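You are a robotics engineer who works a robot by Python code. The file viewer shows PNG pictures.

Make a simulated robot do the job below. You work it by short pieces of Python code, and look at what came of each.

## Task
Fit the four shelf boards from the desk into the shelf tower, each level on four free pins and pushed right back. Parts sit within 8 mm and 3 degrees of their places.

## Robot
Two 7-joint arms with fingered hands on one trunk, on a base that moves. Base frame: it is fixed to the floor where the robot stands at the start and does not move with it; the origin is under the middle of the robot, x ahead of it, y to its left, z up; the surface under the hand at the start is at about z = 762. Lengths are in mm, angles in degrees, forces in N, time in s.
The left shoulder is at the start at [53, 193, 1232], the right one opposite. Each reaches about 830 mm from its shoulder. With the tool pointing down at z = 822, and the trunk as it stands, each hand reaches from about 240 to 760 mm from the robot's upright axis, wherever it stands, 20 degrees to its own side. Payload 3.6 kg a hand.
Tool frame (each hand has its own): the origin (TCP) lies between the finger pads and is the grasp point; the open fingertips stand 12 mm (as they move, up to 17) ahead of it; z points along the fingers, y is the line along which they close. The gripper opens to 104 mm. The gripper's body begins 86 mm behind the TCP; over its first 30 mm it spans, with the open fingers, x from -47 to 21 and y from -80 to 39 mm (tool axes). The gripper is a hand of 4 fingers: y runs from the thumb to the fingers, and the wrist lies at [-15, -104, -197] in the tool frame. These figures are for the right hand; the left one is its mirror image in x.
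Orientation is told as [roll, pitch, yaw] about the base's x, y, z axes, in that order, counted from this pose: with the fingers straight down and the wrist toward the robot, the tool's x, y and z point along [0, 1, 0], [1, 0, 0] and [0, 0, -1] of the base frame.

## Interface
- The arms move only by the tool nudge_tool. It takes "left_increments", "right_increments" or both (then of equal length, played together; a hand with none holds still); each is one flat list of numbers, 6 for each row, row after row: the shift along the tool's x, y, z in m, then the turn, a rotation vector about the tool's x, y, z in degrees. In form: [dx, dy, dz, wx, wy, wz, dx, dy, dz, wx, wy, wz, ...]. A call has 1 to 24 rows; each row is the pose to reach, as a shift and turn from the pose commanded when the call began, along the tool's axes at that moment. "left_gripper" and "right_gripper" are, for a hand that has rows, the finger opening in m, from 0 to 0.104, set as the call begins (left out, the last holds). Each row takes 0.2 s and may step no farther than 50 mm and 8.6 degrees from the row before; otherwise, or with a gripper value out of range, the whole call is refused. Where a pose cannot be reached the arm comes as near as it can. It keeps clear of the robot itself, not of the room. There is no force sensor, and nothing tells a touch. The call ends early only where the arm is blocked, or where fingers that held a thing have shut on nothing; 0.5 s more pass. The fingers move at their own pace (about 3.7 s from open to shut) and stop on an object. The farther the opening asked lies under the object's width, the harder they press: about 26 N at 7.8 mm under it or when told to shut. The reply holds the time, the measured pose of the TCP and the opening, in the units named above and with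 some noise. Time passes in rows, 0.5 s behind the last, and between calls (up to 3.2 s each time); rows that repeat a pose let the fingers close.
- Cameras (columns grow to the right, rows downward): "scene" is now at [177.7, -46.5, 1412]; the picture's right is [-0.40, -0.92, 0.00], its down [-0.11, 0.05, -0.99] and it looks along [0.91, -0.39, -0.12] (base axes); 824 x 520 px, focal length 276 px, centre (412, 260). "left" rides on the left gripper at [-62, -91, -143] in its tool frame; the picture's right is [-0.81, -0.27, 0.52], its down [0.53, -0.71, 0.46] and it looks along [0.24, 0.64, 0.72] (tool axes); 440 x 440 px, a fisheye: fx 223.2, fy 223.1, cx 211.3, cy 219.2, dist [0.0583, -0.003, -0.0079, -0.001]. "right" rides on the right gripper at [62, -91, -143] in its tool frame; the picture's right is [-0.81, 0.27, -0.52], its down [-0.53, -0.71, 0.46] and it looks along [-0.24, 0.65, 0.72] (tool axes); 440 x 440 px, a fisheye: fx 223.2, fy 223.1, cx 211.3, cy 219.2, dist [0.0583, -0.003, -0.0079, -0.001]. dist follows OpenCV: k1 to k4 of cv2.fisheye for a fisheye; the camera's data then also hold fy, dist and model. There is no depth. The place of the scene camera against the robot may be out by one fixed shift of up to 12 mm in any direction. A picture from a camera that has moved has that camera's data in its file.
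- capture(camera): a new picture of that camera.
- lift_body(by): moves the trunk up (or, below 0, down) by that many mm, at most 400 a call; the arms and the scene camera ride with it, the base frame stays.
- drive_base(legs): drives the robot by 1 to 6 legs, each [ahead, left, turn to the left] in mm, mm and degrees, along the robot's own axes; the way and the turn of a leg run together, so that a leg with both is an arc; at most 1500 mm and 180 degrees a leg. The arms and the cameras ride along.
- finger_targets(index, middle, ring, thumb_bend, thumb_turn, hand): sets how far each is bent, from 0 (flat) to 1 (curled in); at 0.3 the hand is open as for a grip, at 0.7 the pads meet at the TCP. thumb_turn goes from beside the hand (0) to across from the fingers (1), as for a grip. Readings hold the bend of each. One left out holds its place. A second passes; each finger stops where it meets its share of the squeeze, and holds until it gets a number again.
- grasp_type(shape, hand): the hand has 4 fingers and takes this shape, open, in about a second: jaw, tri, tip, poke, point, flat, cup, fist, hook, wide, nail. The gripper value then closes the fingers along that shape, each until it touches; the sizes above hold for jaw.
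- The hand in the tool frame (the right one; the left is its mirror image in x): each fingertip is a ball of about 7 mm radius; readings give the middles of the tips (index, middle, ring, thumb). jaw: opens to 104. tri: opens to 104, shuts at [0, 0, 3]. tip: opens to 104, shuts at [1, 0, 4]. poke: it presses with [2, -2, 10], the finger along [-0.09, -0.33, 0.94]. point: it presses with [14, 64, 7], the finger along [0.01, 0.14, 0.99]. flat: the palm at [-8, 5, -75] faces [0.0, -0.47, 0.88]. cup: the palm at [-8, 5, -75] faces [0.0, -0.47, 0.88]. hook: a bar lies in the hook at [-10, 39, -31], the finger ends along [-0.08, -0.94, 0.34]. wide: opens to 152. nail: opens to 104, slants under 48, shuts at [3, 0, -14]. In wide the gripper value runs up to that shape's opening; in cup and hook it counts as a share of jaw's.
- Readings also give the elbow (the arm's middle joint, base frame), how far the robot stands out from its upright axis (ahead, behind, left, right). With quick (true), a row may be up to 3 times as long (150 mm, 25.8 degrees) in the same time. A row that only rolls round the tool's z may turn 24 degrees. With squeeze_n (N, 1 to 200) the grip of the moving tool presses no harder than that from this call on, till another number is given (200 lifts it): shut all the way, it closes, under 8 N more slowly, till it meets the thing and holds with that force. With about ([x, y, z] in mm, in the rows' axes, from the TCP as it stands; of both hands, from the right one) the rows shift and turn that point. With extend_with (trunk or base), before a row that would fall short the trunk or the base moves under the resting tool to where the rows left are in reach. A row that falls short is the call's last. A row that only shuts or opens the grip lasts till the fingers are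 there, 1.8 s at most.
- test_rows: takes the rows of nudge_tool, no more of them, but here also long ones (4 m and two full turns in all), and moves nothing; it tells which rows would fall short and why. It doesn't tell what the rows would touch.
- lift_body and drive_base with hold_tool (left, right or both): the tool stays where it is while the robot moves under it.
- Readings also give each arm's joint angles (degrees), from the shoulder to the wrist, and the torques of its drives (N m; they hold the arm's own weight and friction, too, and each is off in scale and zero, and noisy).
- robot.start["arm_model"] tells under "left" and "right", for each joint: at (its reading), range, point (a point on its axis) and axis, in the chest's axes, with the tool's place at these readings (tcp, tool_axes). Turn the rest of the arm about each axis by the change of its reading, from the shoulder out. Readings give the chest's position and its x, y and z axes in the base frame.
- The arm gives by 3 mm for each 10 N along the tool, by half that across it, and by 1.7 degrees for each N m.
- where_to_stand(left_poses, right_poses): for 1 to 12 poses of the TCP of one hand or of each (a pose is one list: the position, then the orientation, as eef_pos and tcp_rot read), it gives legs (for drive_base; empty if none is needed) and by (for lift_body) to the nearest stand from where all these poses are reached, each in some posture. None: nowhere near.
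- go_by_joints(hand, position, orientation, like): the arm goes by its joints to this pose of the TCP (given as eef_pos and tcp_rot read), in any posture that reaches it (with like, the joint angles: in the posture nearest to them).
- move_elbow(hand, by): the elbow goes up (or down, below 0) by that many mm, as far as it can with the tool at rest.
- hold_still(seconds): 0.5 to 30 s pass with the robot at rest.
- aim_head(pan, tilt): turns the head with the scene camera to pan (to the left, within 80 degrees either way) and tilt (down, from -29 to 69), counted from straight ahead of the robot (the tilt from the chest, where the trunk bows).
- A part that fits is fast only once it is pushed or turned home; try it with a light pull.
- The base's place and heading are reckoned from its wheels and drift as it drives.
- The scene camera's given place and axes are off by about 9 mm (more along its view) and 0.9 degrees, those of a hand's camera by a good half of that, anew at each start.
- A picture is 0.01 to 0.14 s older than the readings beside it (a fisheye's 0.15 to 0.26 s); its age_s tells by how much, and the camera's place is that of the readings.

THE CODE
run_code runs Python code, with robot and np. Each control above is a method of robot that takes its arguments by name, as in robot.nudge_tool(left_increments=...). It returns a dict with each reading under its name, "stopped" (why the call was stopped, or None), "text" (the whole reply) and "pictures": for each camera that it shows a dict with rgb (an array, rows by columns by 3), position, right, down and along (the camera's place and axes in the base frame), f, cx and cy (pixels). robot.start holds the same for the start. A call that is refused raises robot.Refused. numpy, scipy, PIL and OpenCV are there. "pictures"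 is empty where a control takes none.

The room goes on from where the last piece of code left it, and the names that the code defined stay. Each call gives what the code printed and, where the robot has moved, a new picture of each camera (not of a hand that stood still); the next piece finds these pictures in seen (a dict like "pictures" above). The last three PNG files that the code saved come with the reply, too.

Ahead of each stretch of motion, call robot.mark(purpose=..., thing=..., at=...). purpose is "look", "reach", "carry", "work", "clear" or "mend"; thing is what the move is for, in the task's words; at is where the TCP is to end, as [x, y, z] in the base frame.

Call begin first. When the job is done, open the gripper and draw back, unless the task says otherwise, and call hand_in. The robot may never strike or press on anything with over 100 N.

Request:
begin()

```text
The code runs in /workdir/runs/start0.
t: 0.0
left_eef_pos: [349.8, -64.1, 1131.4]
left_tcp_rot: [0.0, 0.1, -0.1]
left_width: 103.9
left_shape: jaw
left_bend: [0.3, 0.3, 0.3, 0.3, 0.97]
left_fingertips: [[-5.6, 57.8, 3.5], [11.6, 58.6, 4.1], [27.9, 59.8, 0.6], [0.1, -58.4, 1.7]]
left_joint angles: [130.7, 10.6, -83.9, 126.4, -103.1, 102.6, -66.6]
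left_joint torques: [12.34, 1.38, 6.17, -1.7, -0.62, 0.16, 0.17]
left_elbow: [348.8, 220.8, 1337.3]
right_eef_pos: [336.5, -348.9, 981.6]
right_tcp_rot: [-0.1, 0.0, 0.2]
right_width: 103.7
right_shape: jaw
right_bend: [0.3, 0.3, 0.3, 0.3, 0.97]
right_fingertips: [[6.1, 58.0, 2.8], [-10.3, 58.9, 4.2], [-27.7, 59.0, -0.2], [0.1, -59.0, 2.1]]
right_joint angles: [-24.4, 60.6, 45.4, 141.7, 55.9, -69.9, 29.7]
right_joint torques: [2.25, 11.14, 4.55, 2.84, -0.25, 0.63, 0.08]
right_elbow: [-29.4, -474.6, 1125.2]
trunk travel left (down, up): [-460.0, 76.0]
robot x, y, heading: [-1.9, 1.9, -0.1]
stands out: [426.0, 260.0, 288.0, 549.0]
chest position: [35.1, -0.3, 1239.4]
chest axes: [[0.9278, 0.0, -0.373], [0.0, 1.0, 0.0], [0.373, 0.0, 0.9278]]
head pan, tilt: [-23.4, 7.0]
at 0 s; pictures: scene, right, left
```

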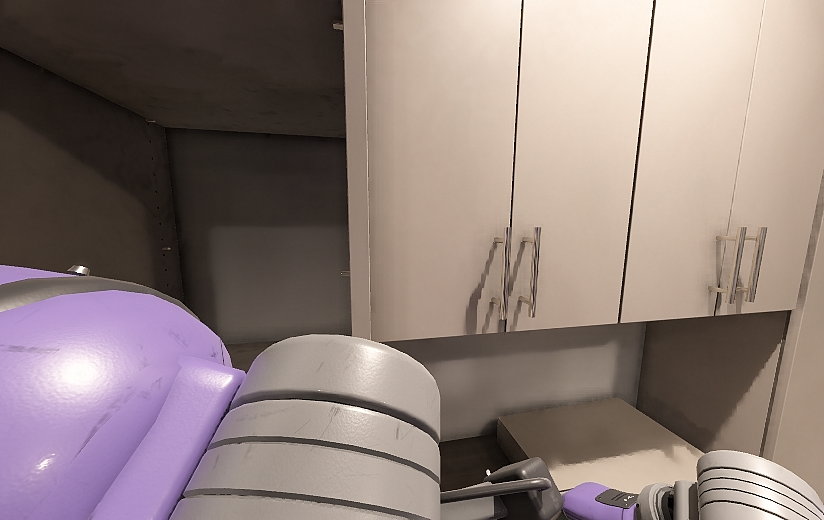

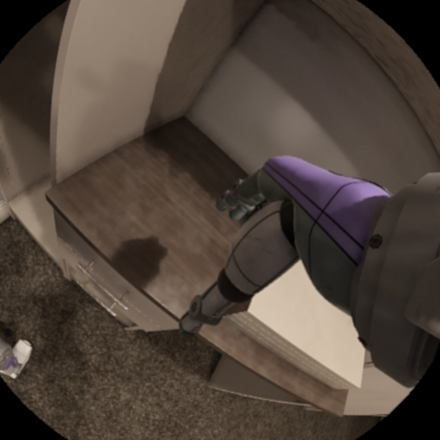

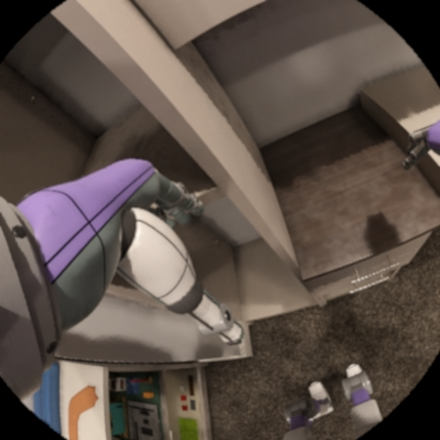

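```python
import json
s=robot.start
for k,v in s.items():
    if k not in ('pictures','text'): print(k, v)
for k,p in s['pictures'].items():
    print(k,{a:(b if a!='rgb' else b.shape) for a,b in p.items()})
print([m for m in dir(robot) if not m.startswith('_')])
```

```text
stopped None
t 0.0
left_eef_pos [349.8, -64.1, 1131.4]
left_tcp_rot [0.0, 0.1, -0.1]
left_width 103.9
left_shape jaw
left_bend [0.3, 0.3, 0.3, 0.3, 0.97]
left_fingertips [[-5.6, 57.8, 3.5], [11.6, 58.6, 4.1], [27.9, 59.8, 0.6], [0.1, -58.4, 1.7]]
left_joint angles [130.7, 10.6, -83.9, 126.4, -103.1, 102.6, -66.6]
left_joint torques [12.34, 1.38, 6.17, -1.7, -0.62, 0.16, 0.17]
left_elbow [348.8, 220.8, 1337.3]
right_eef_pos [336.5, -348.9, 981.6]
right_tcp_rot [-0.1, 0.0, 0.2]
right_width 103.7
right_shape jaw
right_bend [0.3, 0.3, 0.3, 0.3, 0.97]
right_fingertips [[6.1, 58.0, 2.8], [-10.3, 58.9, 4.2], [-27.7, 59.0, -0.2], [0.1, -59.0, 2.1]]
right_joint angles [-24.4, 60.6, 45.4, 141.7, 55.9, -69.9, 29.7]
right_joint torques [2.25, 11.14, 4.55, 2.84, -0.25, 0.63, 0.08]
right_elbow [-29.4, -474.6, 1125.2]
trunk travel left (down, up) [-460.0, 76.0]
robot x, y, heading [-1.9, 1.9, -0.1]
stands out [426.0, 260.0, 288.0, 549.0]
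chest position [35.1, -0.3, 1239.4]
chest axes [[0.9278, 0.0, -0.373], [0.0, 1.0, 0.0], [0.373, 0.0, 0.9278]]
head pan, tilt [-23.4, 7.0]
arm_model {'left': {'at': [130.65, 10.57, -83.93, 126.38, -103.14, 102.57, -66.58], 'range': [[-66.0, 170.0], [-23.0, 147.0], [-147.0, 147.0], [2.0, 144.0], [-164.0, 164.0], [-115.0, 115.0], [-172.0, 172.0]], 'point': [[20.0, 124.6, 0.0], [20.0, 192.6, 0.0], [89.8, 209.8, 59.9], [254.7, 221.3, 205.6], [237.8, 126.2, 203.8], [162.1, -49.3, 160.8], [209.2, -49.2, 132.4]], 'axis': [[0.0, -1.0, 0.0], [-0.6515, 0.0, 0.7587], [-0.7458, -0.1834, -0.6404], [0.6625, -0.104, -0.7418], [0.3865, 0.8958, 0.2196], [0.4743, -0.3972, 0.7857], [-0.8561, -0.0002, 0.5167]], 'slides': [False, False, False, False, False, False, False], 'tcp': [332.6, -64.2, 16.7], 'tool_axes': [[-0.0003, 1.0, -0.0001], [0.9279, 0.0003, 0.3728], [0.3728, 0.0, -0.9279]]}, 'right': {'at': [-24.44, 60.59, 45.4, 141.69, 55.9, -69.91, 29.7], 'range': [[-66.0, 170.0], [-23.0, 147.0], [-147.0, 147.0], [2.0, 144.0], [-164.0, 164.0], [-115.0, 115.0], [-172.0, 172.0]], 'point': [[20.0, -124.6, 0.0], [20.0, -192.6, 0.0], [1.0, -274.2, -41.8], [-17.3, -474.6, -131.5], [65.4, -455.3, -85.3], [205.4, -363.9, 16.7], [252.5, -364.0, -11.7]], 'axis': [[0.0, -1.0, 0.0], [-0.9104, 0.0, 0.4137], [-0.2032, -0.8711, -0.4471], [-0.3952, -0.3448, 0.8514], [0.7148, 0.4667, 0.5208], [0.2562, -0.8677, 0.426], [0.8566, -0.0004, -0.5159]], 'slides': [False, False, False, False, False, False, False], 'tcp': [376.0, -349.1, -127.3], 'tool_axes': [[-0.0006, 1.0, -0.0017], [0.9276, 0.0012, 0.3736], [0.3737, -0.0014, -0.9276]]}}
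scene {'position': array([ 177.7,  -46.5, 1412. ]), 'right': array([-0.3973, -0.9177,  0.    ]), 'down': array([-0.1113,  0.0482, -0.9926]), 'along': array([ 0.9109, -0.3944, -0.1213]), 'f': 276.1, 'cx': 412.0, 'cy': 260.0, 'age_s': 0.052, 'rgb': (520, 824, 3)}
right {'position': array([ 245. , -287.5, 1125.1]), 'right': array([ 0.2756, -0.8088,  0.5195]), 'down': array([-0.7112, -0.5351, -0.4559]), 'along': array([ 0.6467, -0.2439, -0.7227]), 'f': 223.2, 'cx': 211.3, 'cy': 219.2, 'fy': 223.1, 'dist': array([ 0.0583, -0.003 , -0.0079, -0.001 ]), 'model': 'fisheye', 'age_s': 0.209, 'rgb': (440, 440, 3)}
left {'position': array([ 257.3, -126.5, 1274. ]), 'right': array([-0.2748, -0.8104, -0.5176]), 'down': array([-0.713 ,  0.5329, -0.4557]), 'along': array([ 0.645 ,  0.2437, -0.7242]), 'f': 223.2, 'cx': 211.3, 'cy': 219.2, 'fy': 223.1, 'dist': array([ 0.0583, -0.003 , -0.0079, -0.001 ]), 'model': 'fisheye', 'age_s': 0.197, 'rgb': (440, 440, 3)}
['Refused', 'start']
at 0 s; pictures: none, as the robot has not moved
```

```python
from PIL import Image
import pickle, os
shots={}
def snap(name,cam='scene',up=1):
    r=robot.capture(camera=cam); p=r['pictures'][cam]; shots[name]=p
    im=Image.fromarray(p['rgb'].astype('uint8'))
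    if up!=1: im=im.resize((im.width*up,im.height*up),Image.BICUBIC)
    im.save(name+'.png'); return p
shots['s0']=robot.start['pictures']['scene'];shots['r0']=robot.start['pictures']['right'];shots['l0']=robot.start['pictures']['left']
robot.mark(purpose='look',thing='shelf boards on the desk',at=[336.5,-348.9,981.6])
r=robot.aim_head(pan=-50,tilt=35); print(r['text'])
snap('s1')
robot.mark(purpose='look',thing='shelf tower',at=[336.5,-348.9,981.6])
r=robot.aim_head(pan=10,tilt=-25); print(r['text'])
snap('s2')
for k in ('s1','s2'): print({a:b for a,b in shots[k].items() if a!='rgb'})
```

```text
t: 1.3
left_eef_pos: [349.8, -64.1, 1131.4]
left_tcp_rot: [0.0, 0.1, -0.1]
left_width: 103.9
left_shape: jaw
left_bend: [0.3, 0.3, 0.3, 0.3, 0.97]
left_fingertips: [[-5.6, 57.8, 3.5], [11.6, 58.6, 4.1], [27.9, 59.8, 0.6], [0.1, -58.4, 1.7]]
left_joint angles: [130.7, 10.6, -83.9, 126.4, -103.1, 102.6, -66.6]
left_joint torques: [12.39, 1.32, 6.15, -1.69, -0.62, 0.16, 0.17]
left_elbow: [348.8, 220.8, 1337.3]
right_eef_pos: [336.5, -348.9, 981.5]
right_tcp_rot: [-0.1, 0.0, 0.2]
right_width: 103.7
right_shape: jaw
right_bend: [0.3, 0.3, 0.3, 0.3, 0.97]
right_fingertips: [[6.1, 58.0, 2.8], [-10.3, 58.9, 4.2], [-27.7, 59.0, -0.2], [0.1, -59.0, 2.1]]
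right_joint angles: [-24.4, 60.6, 45.4, 141.7, 55.9, -69.9, 29.7]
right_joint torques: [2.11, 11.09, 4.62, 2.78, -0.24, 0.6, 0.07]
right_elbow: [-29.4, -474.6, 1125.2]
trunk travel left (down, up): [-460.0, 76.0]
robot x, y, heading: [-1.9, 1.9, -0.1]
stands out: [426.0, 260.0, 288.0, 549.0]
chest position: [35.1, -0.3, 1239.4]
chest axes: [[0.9278, 0.0, -0.373], [0.0, 1.0, 0.0], [0.373, 0.0, 0.9278]]
head pan, tilt: [-49.9, 34.8]
t: 3.0
left_eef_pos: [349.8, -64.1, 1131.4]
left_tcp_rot: [0.0, 0.1, -0.1]
left_width: 103.9
left_shape: jaw
left_bend: [0.3, 0.3, 0.3, 0.3, 0.97]
left_fingertips: [[-5.6, 57.8, 3.5], [11.6, 58.6, 4.1], [27.9, 59.8, 0.6], [0.1, -58.4, 1.7]]
left_joint angles: [130.6, 10.6, -83.9, 126.4, -103.1, 102.6, -66.6]
left_joint torques: [12.27, 1.49, 6.24, -1.62, -0.59, 0.16, 0.17]
left_elbow: [348.8, 220.8, 1337.3]
right_eef_pos: [336.5, -348.9, 981.6]
right_tcp_rot: [-0.1, 0.0, 0.2]
right_width: 103.7
right_shape: jaw
right_bend: [0.3, 0.3, 0.3, 0.3, 0.97]
right_fingertips: [[6.1, 58.0, 2.8], [-10.3, 58.9, 4.2], [-27.7, 59.0, -0.2], [0.1, -59.0, 2.1]]
right_joint angles: [-24.4, 60.6, 45.4, 141.7, 55.9, -69.9, 29.7]
right_joint torques: [2.21, 11.05, 4.63, 2.7, -0.24, 0.61, 0.05]
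right_elbow: [-29.4, -474.6, 1125.2]
trunk travel left (down, up): [-460.0, 76.0]
robot x, y, heading: [-1.9, 1.9, -0.1]
stands out: [426.0, 260.0, 288.0, 549.0]
chest position: [35.1, -0.3, 1239.4]
chest axes: [[0.9279, 0.0, -0.3729], [0.0, 1.0, 0.0], [0.3729, 0.0, 0.9279]]
head pan, tilt: [10.0, -25.0]
{'position': array([ 140.2,  -83. , 1356. ]), 'right': array([-0.765, -0.644,  0.   ]), 'down': array([-0.368 ,  0.4371, -0.8207]), 'along': array([ 0.5286, -0.6278, -0.5714]), 'f': 276.1, 'cx': 412.0, 'cy': 260.0, 'age_s': 0.046}
{'position': array([ 162.5,   16.1, 1472.2]), 'right': array([ 0.1728, -0.985 ,  0.    ]), 'down': array([ 0.4156,  0.0729, -0.9066]), 'along': array([0.893 , 0.1567, 0.422 ]), 'f': 276.1, 'cx': 412.0, 'cy': 260.0, 'age_s': 0.042}
at 3 s; pictures: scene, s1.png, s2.png
```

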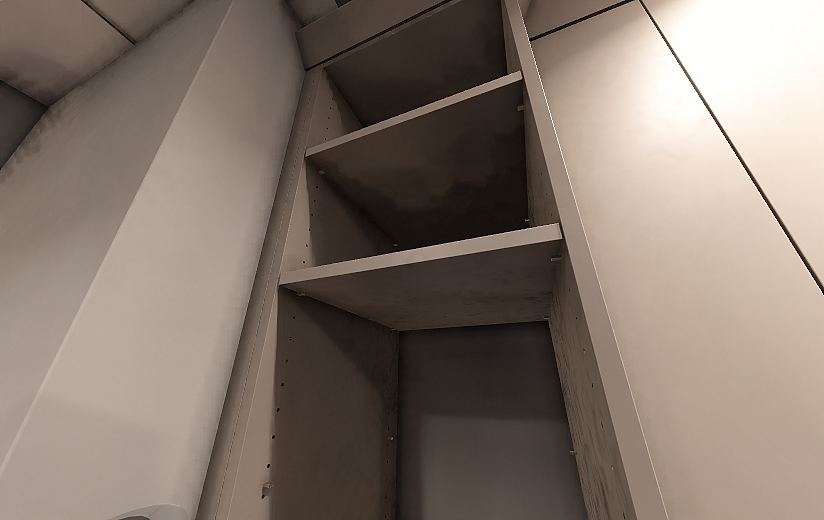

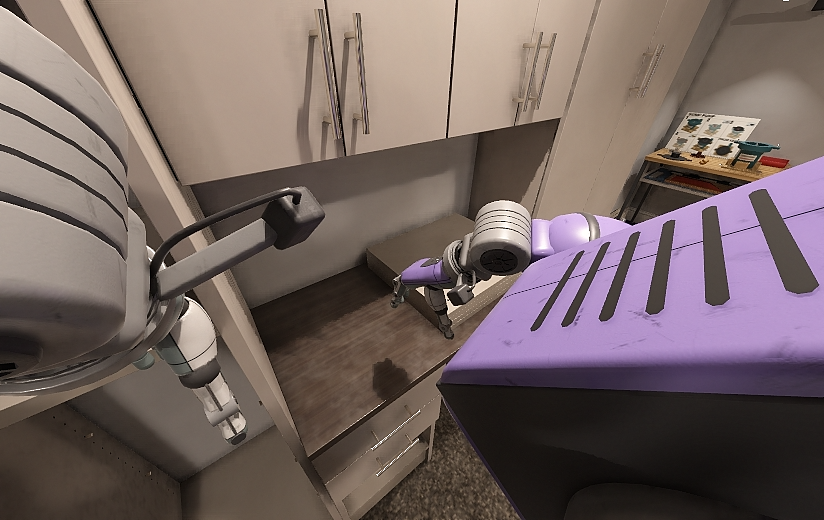

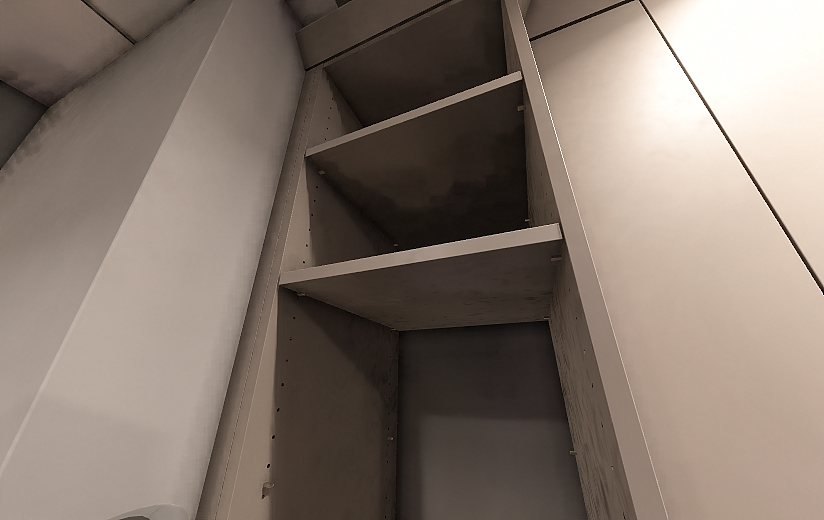

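```python
r=robot.aim_head(pan=12,tilt=45)
snap('s3')
snap('l1','left',2); snap('r1','right',2)
```

```text
at 5 s; pictures: scene, s3.png, l1.png, r1.png
```

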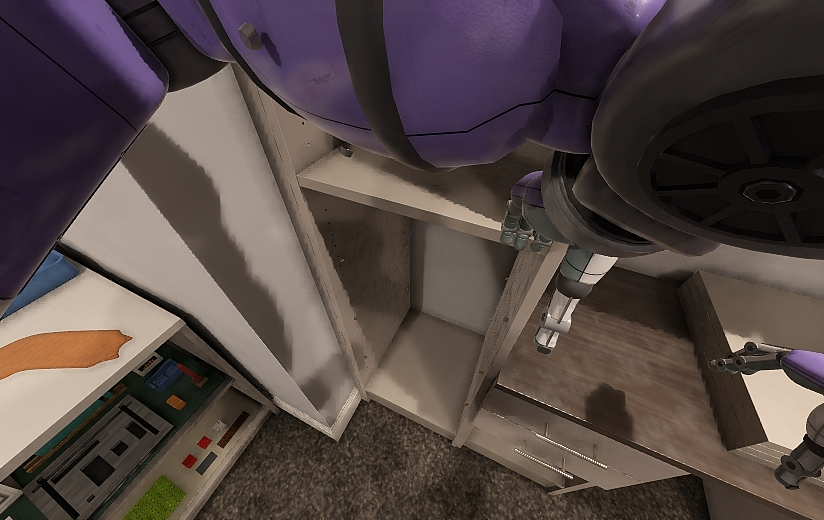

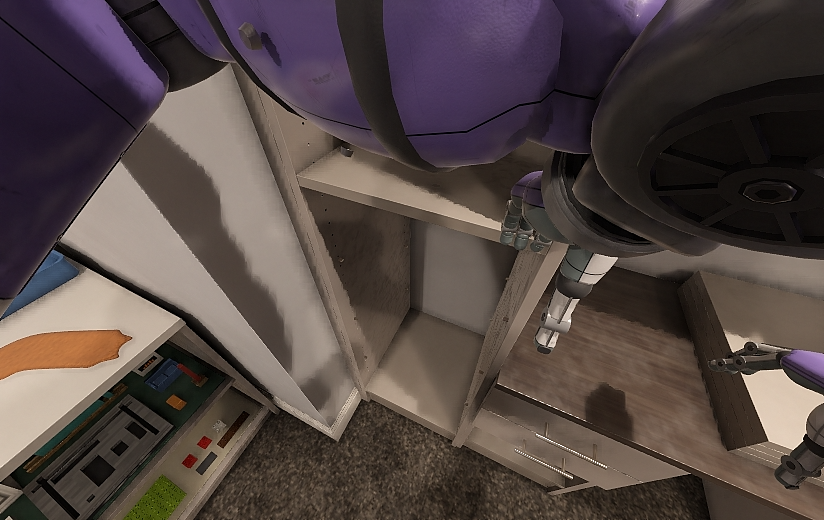

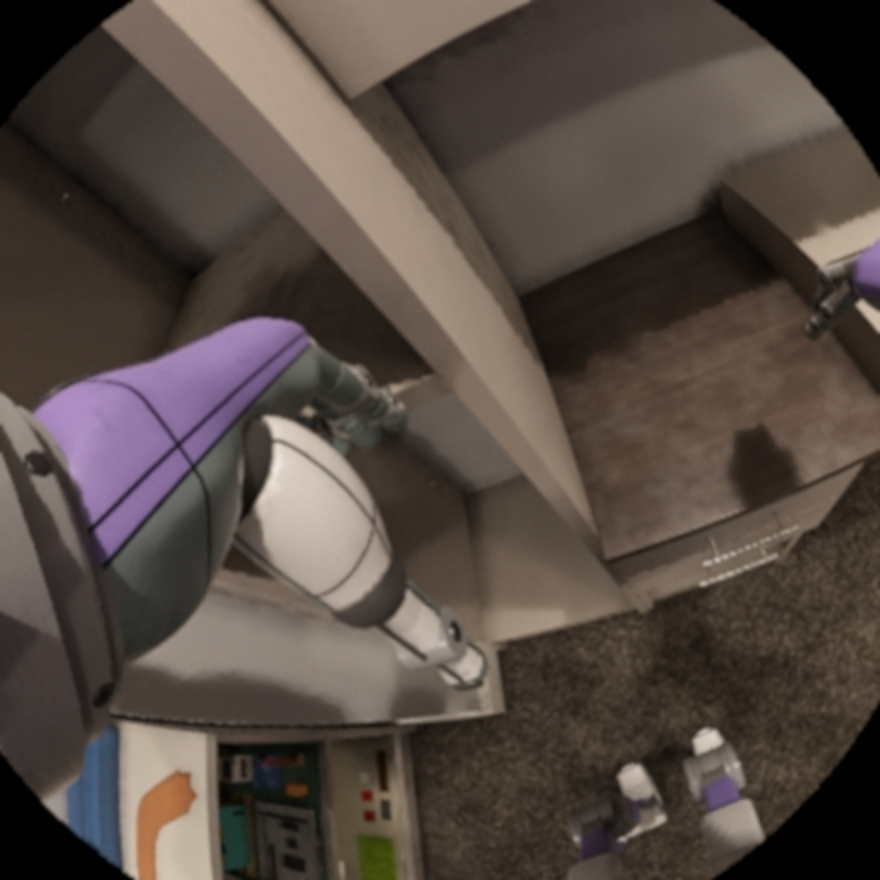

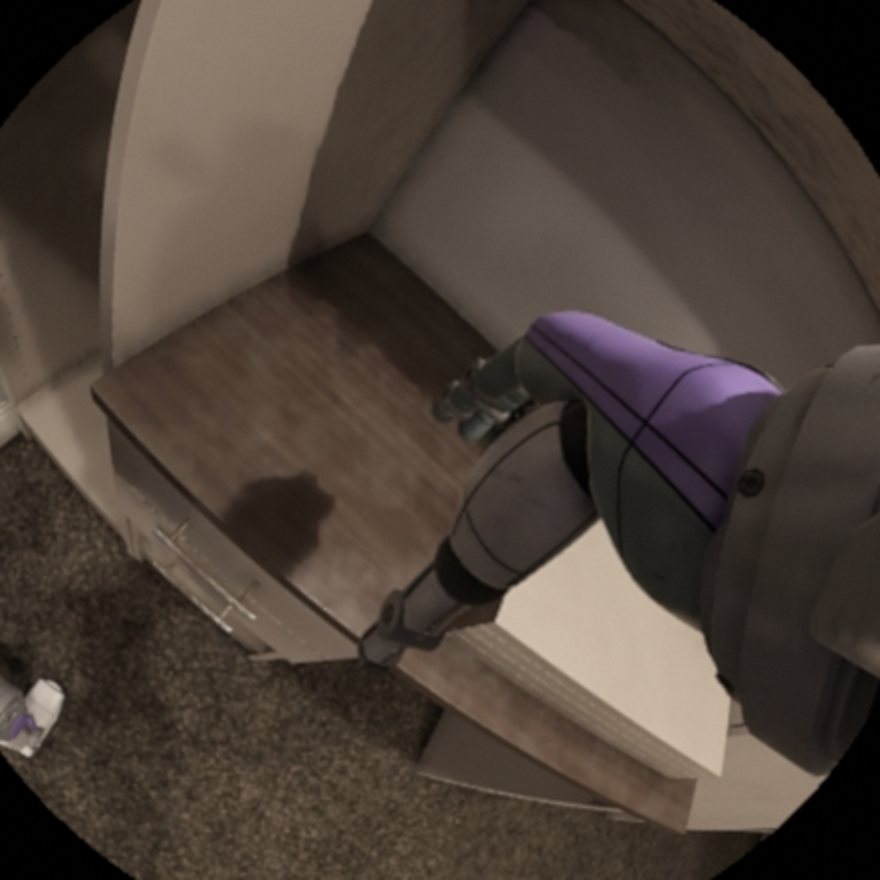

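```python
import cv2
from scipy.spatial.transform import Rotation as Rot
np.set_printoptions(precision=1,suppress=True,linewidth=160)
def ray(p,u,v):
    if isinstance(p,str): p=shots[p]
    if p.get('model')=='fisheye':
        K=np.array([[p['f'],0,p['cx']],[0,p['fy'],p['cy']],[0,0,1.]])
        xd=(u-p['cx'])/p['f']; yd=(v-p['cy'])/p['fy']; td=np.hypot(xd,yd); t=td; k=p['dist']
        for _ in range(20):
            f=t*(1+k[0]*t**2+k[1]*t**4+k[2]*t**6+k[3]*t**8)-td
            t-=f/(1+3*k[0]*t**2+5*k[1]*t**4+7*k[2]*t**6+9*k[3]*t**8)
        d=np.array([np.sin(t)*xd/max(td,1e-9),np.sin(t)*yd/max(td,1e-9),np.cos(t)])
    else: d=np.array([(u-p['cx'])/p['f'],(v-p['cy'])/p['f'],1.])
    w=d[0]*p['right']+d[1]*p['down']+d[2]*p['along']
    return np.array(p['position'],float),w/np.linalg.norm(w)
def proj(p,X):
    if isinstance(p,str): p=shots[p]
    X=np.atleast_2d(X)-p['position']
    x,y,z=X@p['right'],X@p['down'],X@p['along']
    if p.get('model')=='fisheye':
        r=np.hypot(x,y); t=np.arctan2(r,z); k=p['dist']
        td=t*(1+k[0]*t**2+k[1]*t**4+k[2]*t**6+k[3]*t**8)
        o=np.c_[p['cx']+p['f']*td*x/r,p['cy']+p['fy']*td*y/r]; o[t>1.5]=np.nan
        return o
    o=np.c_[p['cx']+p['f']*x/z,p['cy']+p['f']*y/z]; o[z<5]=np.nan
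    return o
def onz(p,u,v,z):
    o,d=ray(p,u,v); return o+d*(z-o[2])/d[2]
def onplane(p,u,v,P,n):
    o,d=ray(p,u,v); return o+d*np.dot(np.array(P)-o,n)/np.dot(d,n)
def tri(*obs):
    A=np.zeros((3,3));b=np.zeros(3);rs=[]
    for p,u,v in obs:
        o,d=ray(p,u,v); M=np.eye(3)-np.outer(d,d); A+=M;b+=M@o; rs.append((o,M))
    X=np.linalg.solve(A,b); return X,[round(float(np.linalg.norm(M@(X-o))),1) for o,M in rs]
def crop(name,box,scale=4,out='crop',gain=1.0,gamma=1.0,grid=True):
    p=shots[name] if isinstance(name,str) else name
    a=p['rgb'].astype(float)/255
    a=np.clip(a*gain,0,1)**gamma*255
    x0,y0,x1,y1=box
    im=cv2.resize(a[y0:y1,x0:x1].astype('uint8'),None,fx=scale,fy=scale,interpolation=cv2.INTER_CUBIC)
    if grid:
        st=10 if scale>=5 else (20 if scale>=3 else 50)
        for x in range((x0//st+1)*st,x1,st):
            X=int((x-x0+.5)*scale); cv2.line(im,(X,0),(X,8),(255,255,0),1); cv2.putText(im,str(x),(X-12,20),0,0.35,(255,255,0),1)
        for y in range((y0//st+1)*st,y1,st):
            Y=int((y-y0+.5)*scale); cv2.line(im,(0,Y),(8,Y),(255,255,0),1); cv2.putText(im,str(y),(10,Y+4),0,0.35,(255,255,0),1)
    Image.fromarray(im).save(out+'.png')
print('desk corner', onz('s3',497,384,762), onz('s1',308,457,762), onz('r1',46.5,194,762), onz('l1',303,278,762))
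print(tri(('s3',497,384),('s1',308,457),('r1',46.5,194),('l1',303,278)))
print('desk edge', onz('s3',690,470,762), onz('s1',440,364,762), onz('r1',342,415,762))
print('desk back', onz('r1',184,117,762), onz('s1',250,308,762), onz('s1',366,262,762))
print('tower floor', onz('s3',365,399,0), onz('s3',455,446,0))
crop('s3',(250,60,580,460),3,'c1',gamma=0.6)
crop('s2',(220,200,680,520),3,'c2',gamma=0.6)
crop('s0',(0,0,400,400),3,'c3',gamma=0.6)
```

```text
desk corner [ 417.9 -103.6  762. ] [ 424.7 -120.7  762. ] [ 407.5 -112.7  762. ] [ 410.2 -108.7  762. ]
(array([ 415.3, -111. ,  761.2]), [7.8, 13.0, 6.9, 5.2])
desk edge [ 340.6 -418.9  762. ] [ 350.9 -439.5  762. ] [ 224.6 -983.2  762. ]
desk back [ 857.8 -208.8  762. ] [ 900.1 -227.7  762. ] [ 812.4 -615.3  762. ]
tower floor [557.2 321.7   0. ] [460.5 -97.7   0. ]
at 5 s; pictures: c1.png, c2.png, c3.png
```

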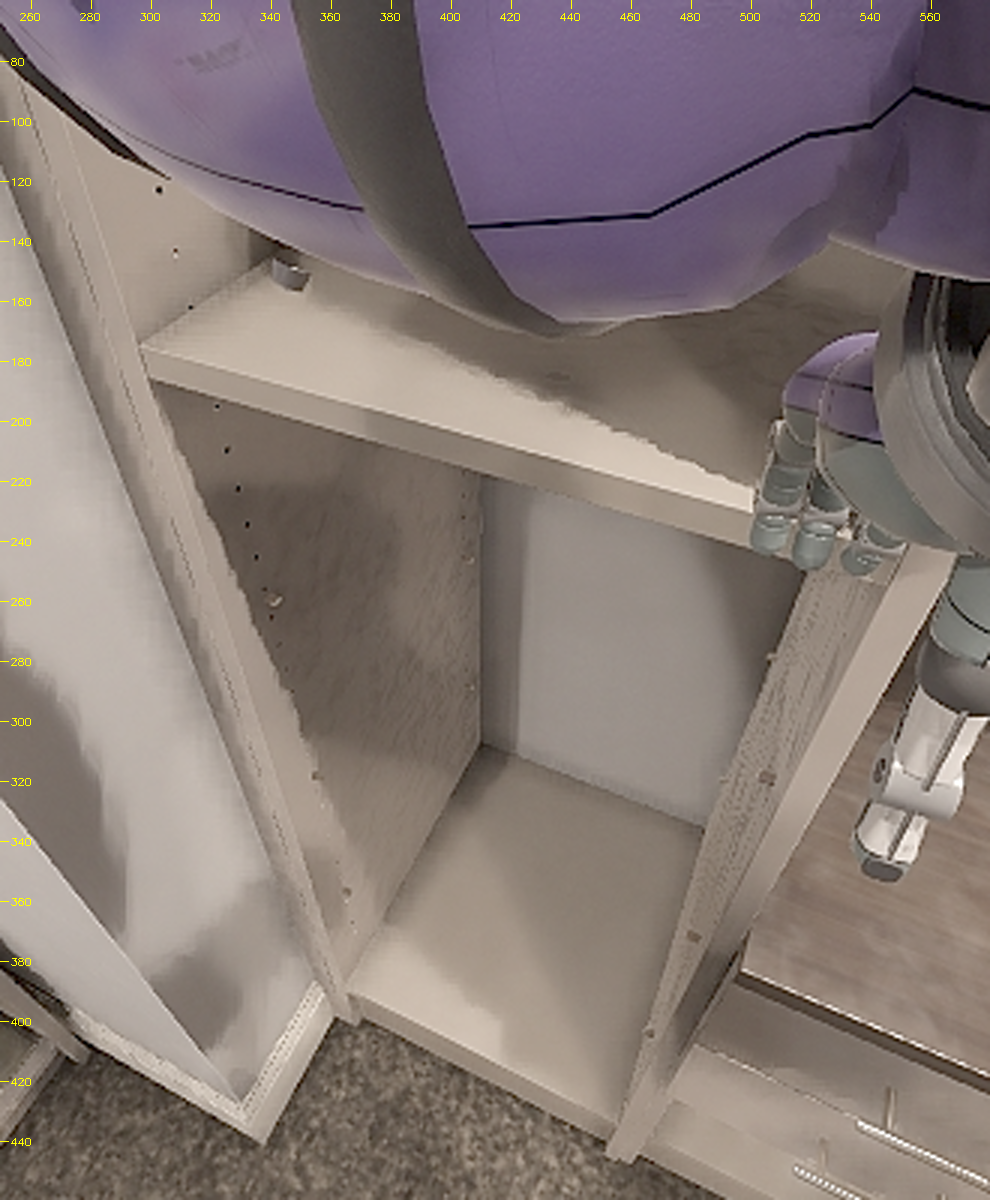

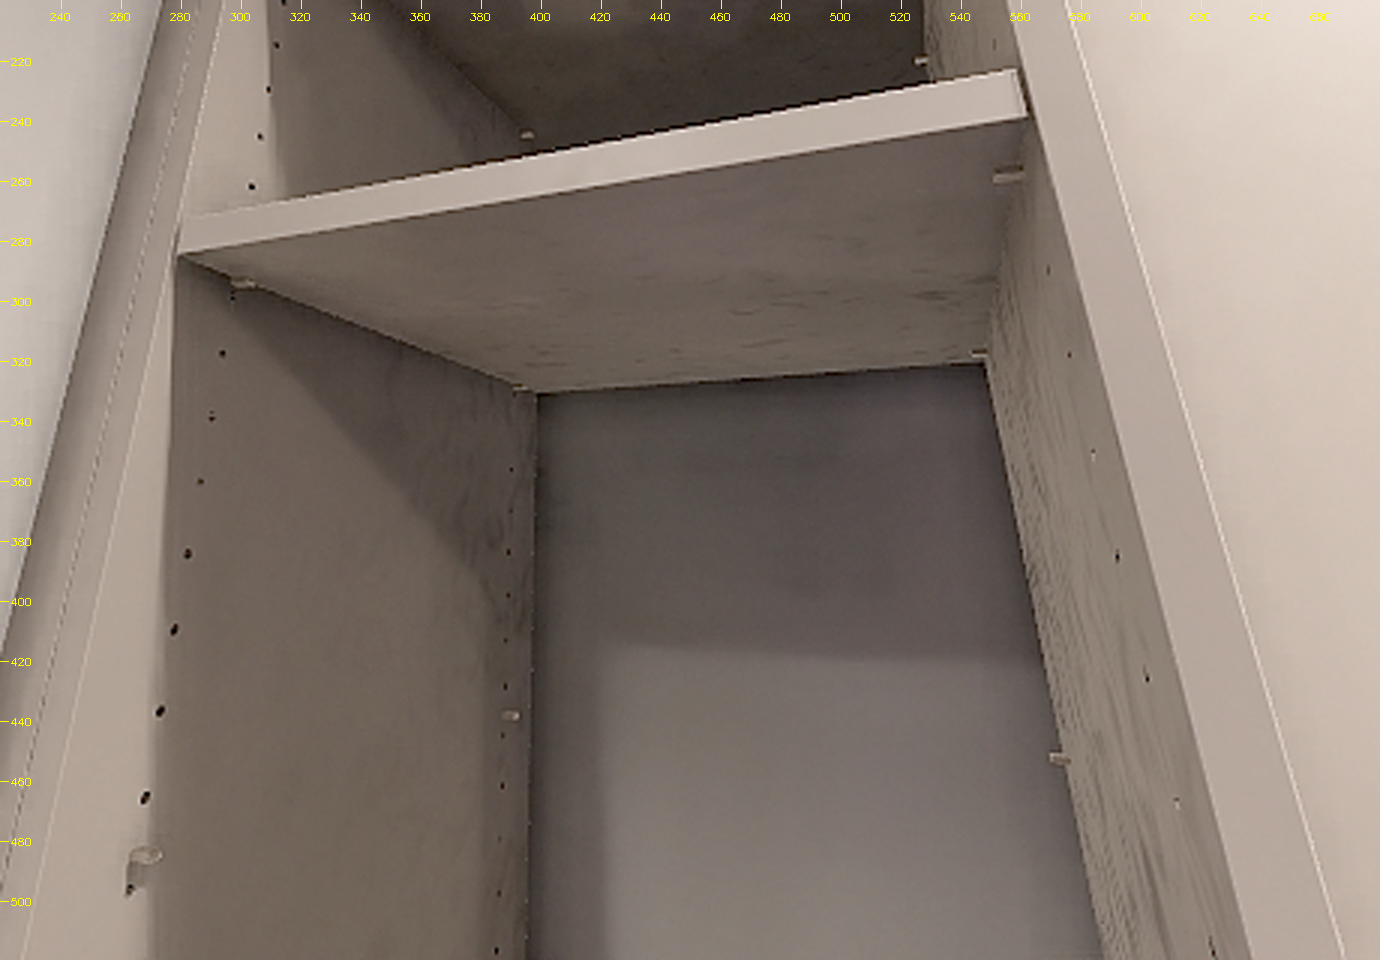

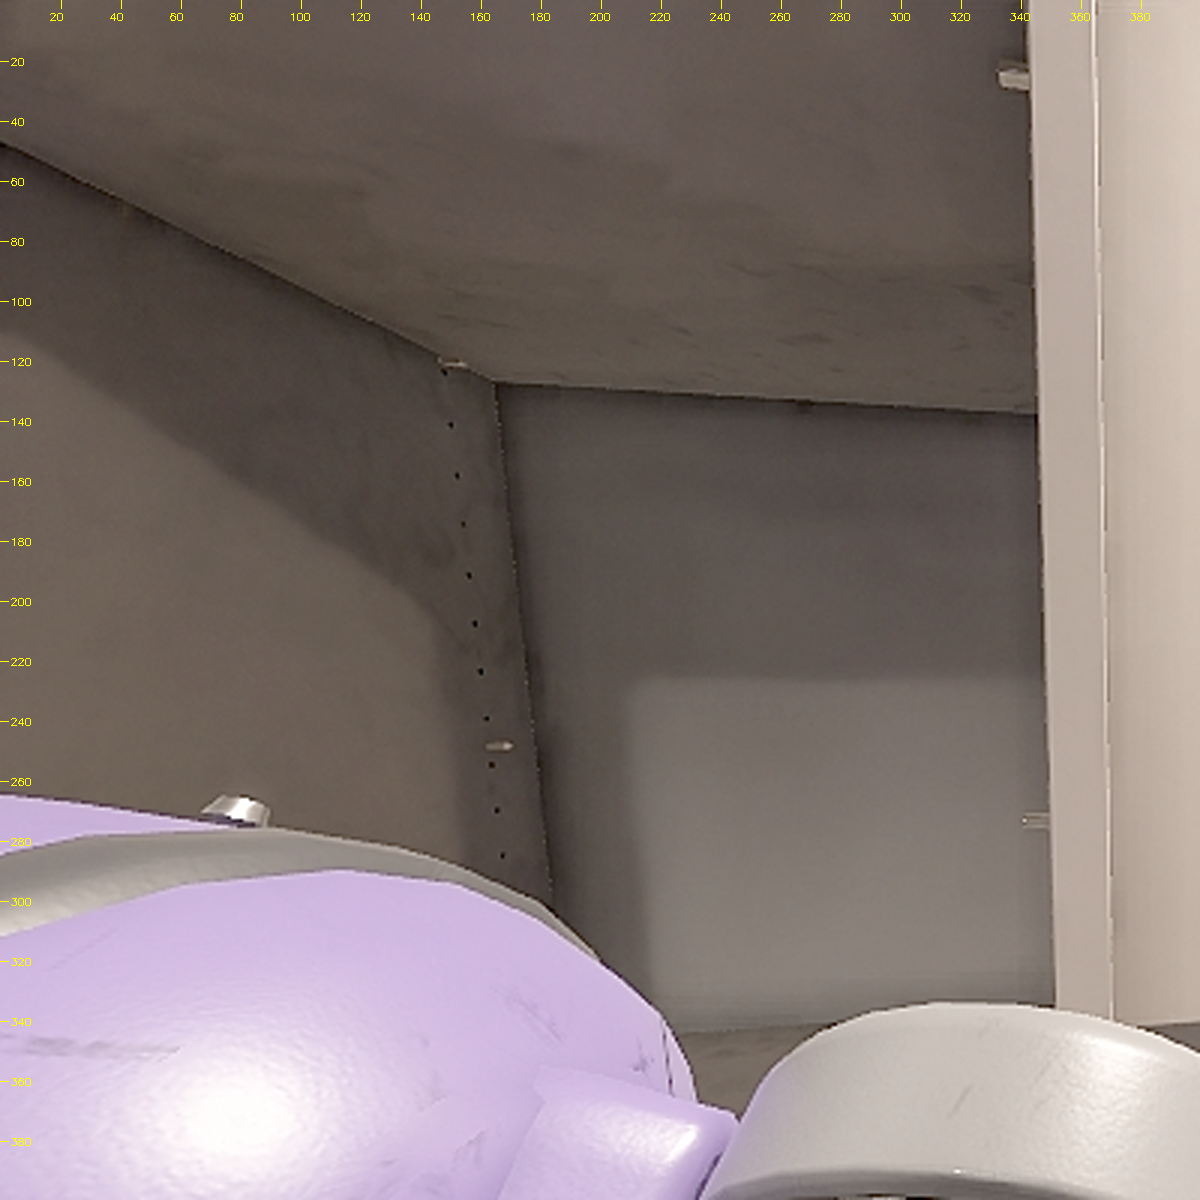

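```python
crop('s1',(350,190,560,360),6,'c1',gamma=0.6)
crop('s3',(640,250,824,520),4,'c2',gamma=0.7)
crop('s0',(470,300,824,520),4,'c3',gamma=0.7)
for n,uv in [('s3',(768,441)),('s3',(697,271)),('r1',(248,311)),('r1',(361,388)),('s0',(498,417)),('s0',(616,396)),('s1',(366,248)),('s1',(455,212))]:
    print(n,uv,onz(n,*uv,834))
print(onz('s3',727,452,762),onz('s3',678,290,762))
```

```text
s3 (768, 441) [ 384.9 -500.8  834. ]
s3 (697, 271) [ 769.5 -576.1  834. ]
r1 (248, 311) [ 379.8 -503.9  834. ]
r1 (361, 388) [ 301.4 -938.4  834. ]
s0 (498, 417) [ 787.8 -596.8  834. ]
s0 (616, 396) [  710.5 -1039.8   834. ]
s1 (366, 248) [ 795.  -608.7  834. ]
s1 (455, 212) [  716.6 -1062.    834. ]
[ 382.2 -494.3  762. ] [ 767.4 -576.8  762. ]
at 5 s; pictures: c1.png, c2.png, c3.png
```

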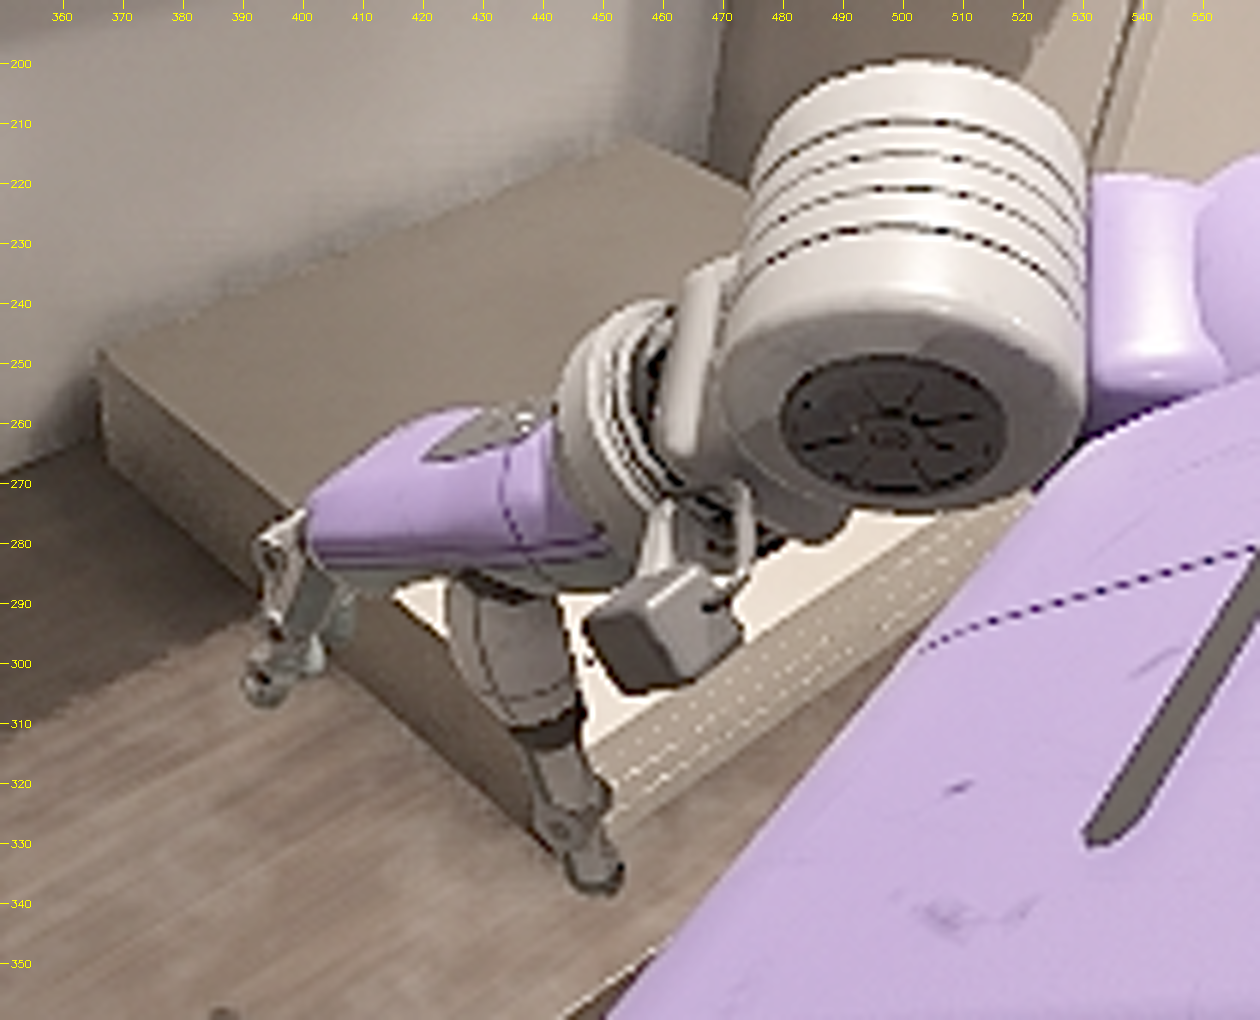

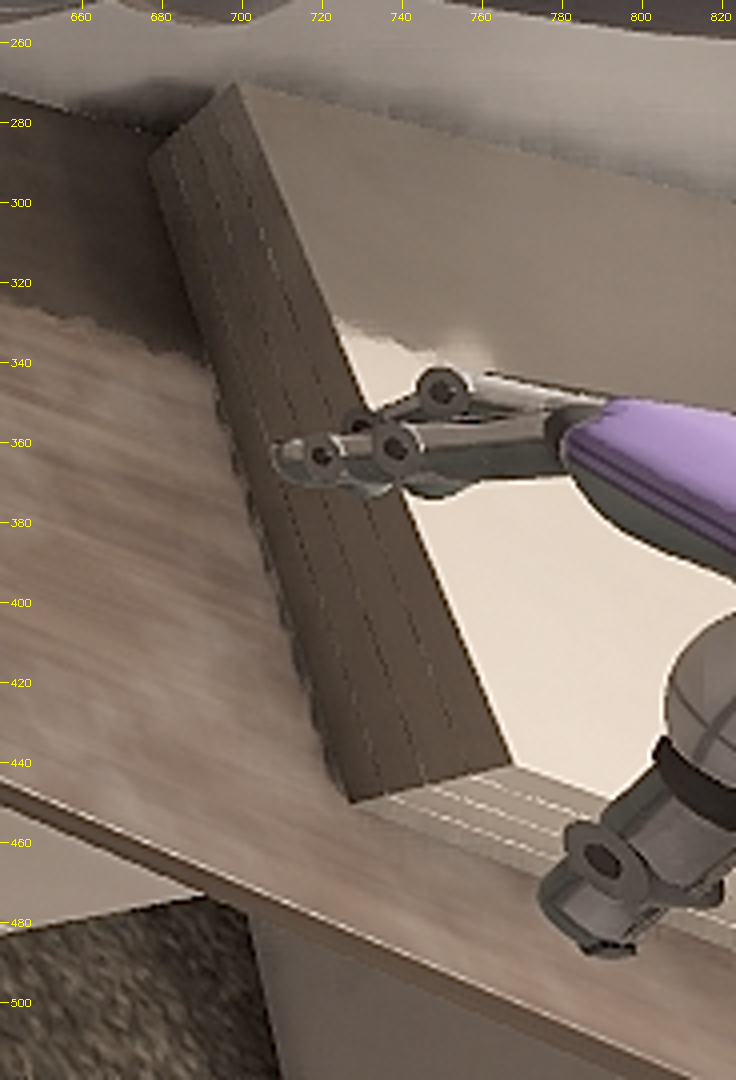

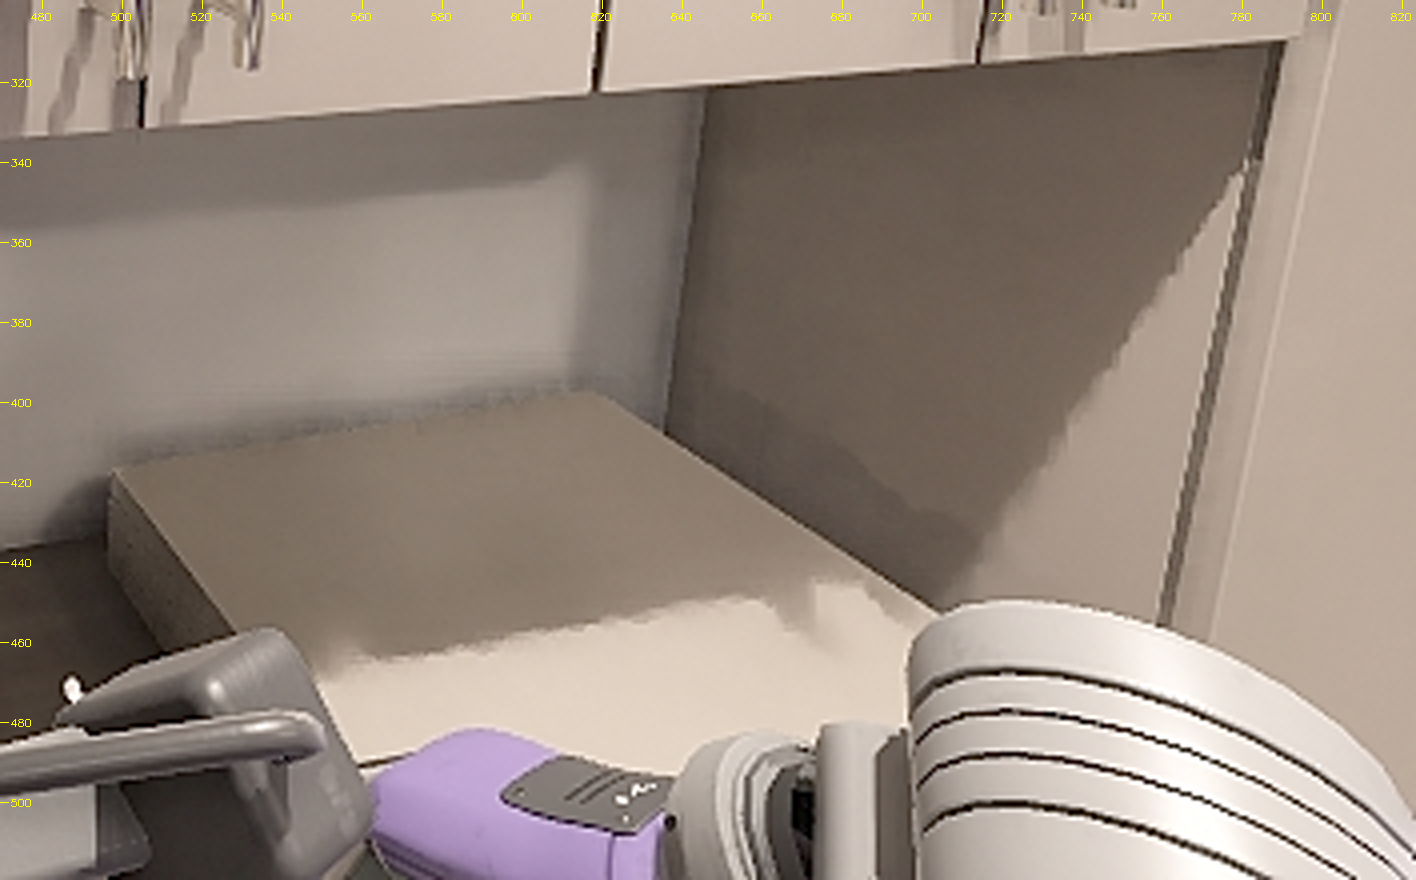

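```python
R0=np.array([[0,1,0],[1,0,0],[0,0,-1.]]).T
def rpy2R(r): return Rot.from_euler('xyz',r,degrees=True).as_matrix()@R0
import warnings; warnings.filterwarnings('ignore')
def R2rpy(R): return Rot.from_matrix(R@R0.T).as_euler('xyz',degrees=True)
def rot(ax,deg):
    ax={'x':[1,0,0],'y':[0,1,0],'z':[0,0,1]}.get(ax) if isinstance(ax,str) else ax
    a=np.array(ax,float); return Rot.from_rotvec(a/np.linalg.norm(a)*np.radians(deg)).as_matrix()
AM=robot.start['arm_model']
def fk(h,q,chest=None):
    m=AM[h]; R=np.eye(3); t=np.zeros(3); pts=[]; axs=[]
    for i in range(7):
        p=np.array(m['point'][i]); a=np.array(m['axis'][i])
        pts.append(R@p+t); axs.append(R@a)
        Ri=rot(a,q[i]-m['at'][i]); t=t+R@(p-Ri@p); R=R@Ri
    P=R@np.array(m['tcp'])+t; Rt=R@np.array(m['tool_axes']).T
    pts=np.array(pts); axs=np.array(axs)
    if chest is not None:
        c,A=chest; P=c+A@P; Rt=A@Rt; pts=c+pts@A.T; axs=axs@A.T
    return P,Rt,pts,axs
def chest_of(r): return np.array(r['chest position']),np.array(r['chest axes']).T
st=robot.start
Pr=np.array(st['right_eef_pos']);Rr=rpy2R(st['right_tcp_rot'])
print(fk('right',st['right_joint angles'],chest_of(st))[0])
tips=Pr+np.array(st['right_fingertips'])@Rr.T
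for n in ('s1','s3','r1','l1'): print(n,proj(n,tips).tolist())
for nm,uv in dict(thumbtip=(449,334),thumbIP=(443,328),thumbMCPin=(434,311),thumbMCPout=(447,307),belly=(425,297),base_in=(424,285),base_out=(441,289),palm1=(410,286),knuckle=(401,280),idxPIP=(396,296),idxtip=(394,303),back1=(415,262),back2=(430,257),flange_top=(458,239),flange_bot=(450,289),wrist_top=(500,199),wristc=(500,240)).items():
    X=onplane('s1',*uv,Pr+Rr[:,0]*0,Rr[:,0]); print(nm,Rr.T@(X-Pr))
for nm,uv in dict(thumbtip=(190,323),in1=(197,297),in2=(219,275),in3=(233,243),in4=(250,215),in5=(280,201),out1=(248,302),out2=(297,260)).items():
    X=onplane('r1',*uv,Pr+Rr[:,0]*0,Rr[:,0]); print(nm,Rr.T@(X-Pr))
crop('r1',(160,130,400,350),5,'c1',gamma=0.6)
crop('l1',(20,140,260,360),5,'c2',gamma=0.7)
```

```text
[ 336.7 -349.3  981.3]
s1 [[397.283929530406, 315.19010553516745], [402.78276268805985, 310.604903044437], [408.66765284554504, 303.94832150493835], [452.2426174246512, 346.34054859052594]]
s3 [[722.1983343271277, 375.7092704950329], [735.4208812041732, 378.04353935869784], [753.9252845783126, 379.3489481335142], [797.1903088760497, 491.82986872470724]]
r1 [[221.40068730705525, 208.68122198280625], [234.00358046483805, 217.72157418183136], [250.07163704151873, 224.86277826199213], [186.54534897127806, 330.5927352378266]]
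l1 [[407.86043604273084, 166.0953274658145], [413.9371848238179, 161.06549493336271], [420.97306535867597, 153.71783140374947], [465.88489505365544, 220.15333703038652]]
thumbtip [ -0.  -50.4 -21.7]
thumbIP [  0.  -38.2 -27.1]
thumbMCPin [  0.  -18.7 -53.2]
thumbMCPout [ -0.  -41.8 -76.6]
belly [  0.    0.2 -72.4]
base_in [ -0.    2.9 -96. ]
base_out [  -0.   -28.7 -105.3]
palm1 [  0.   31.7 -78.3]
knuckle [  0.   51.6 -80.7]
idxPIP [  0.   65.1 -36.6]
idxtip [  0.   71.1 -15.7]
back1 [   0.    21.4 -131.6]
back2 [  -0.    -6.2 -152.9]
flange_top [   0.   -47.9 -198.4]
flange_bot [   0.   -43.8 -113.7]
wrist_top [   0.   -91.6 -262.9]
wristc [  -0.  -100.5 -217. ]
thumbtip [  0.  -53.3   0.9]
in1 [ -0.  -32.    4.4]
in2 [  0.  -20.1 -20.1]
in3 [ -0.    4.7 -27.3]
in4 [  0.   24.  -41.8]
in5 [  0.   15.2 -73.6]
out1 [ -0.  -48.2 -59.3]
out2 [  0.  -35.  -88.8]
at 5 s; pictures: c1.png, c2.png
```

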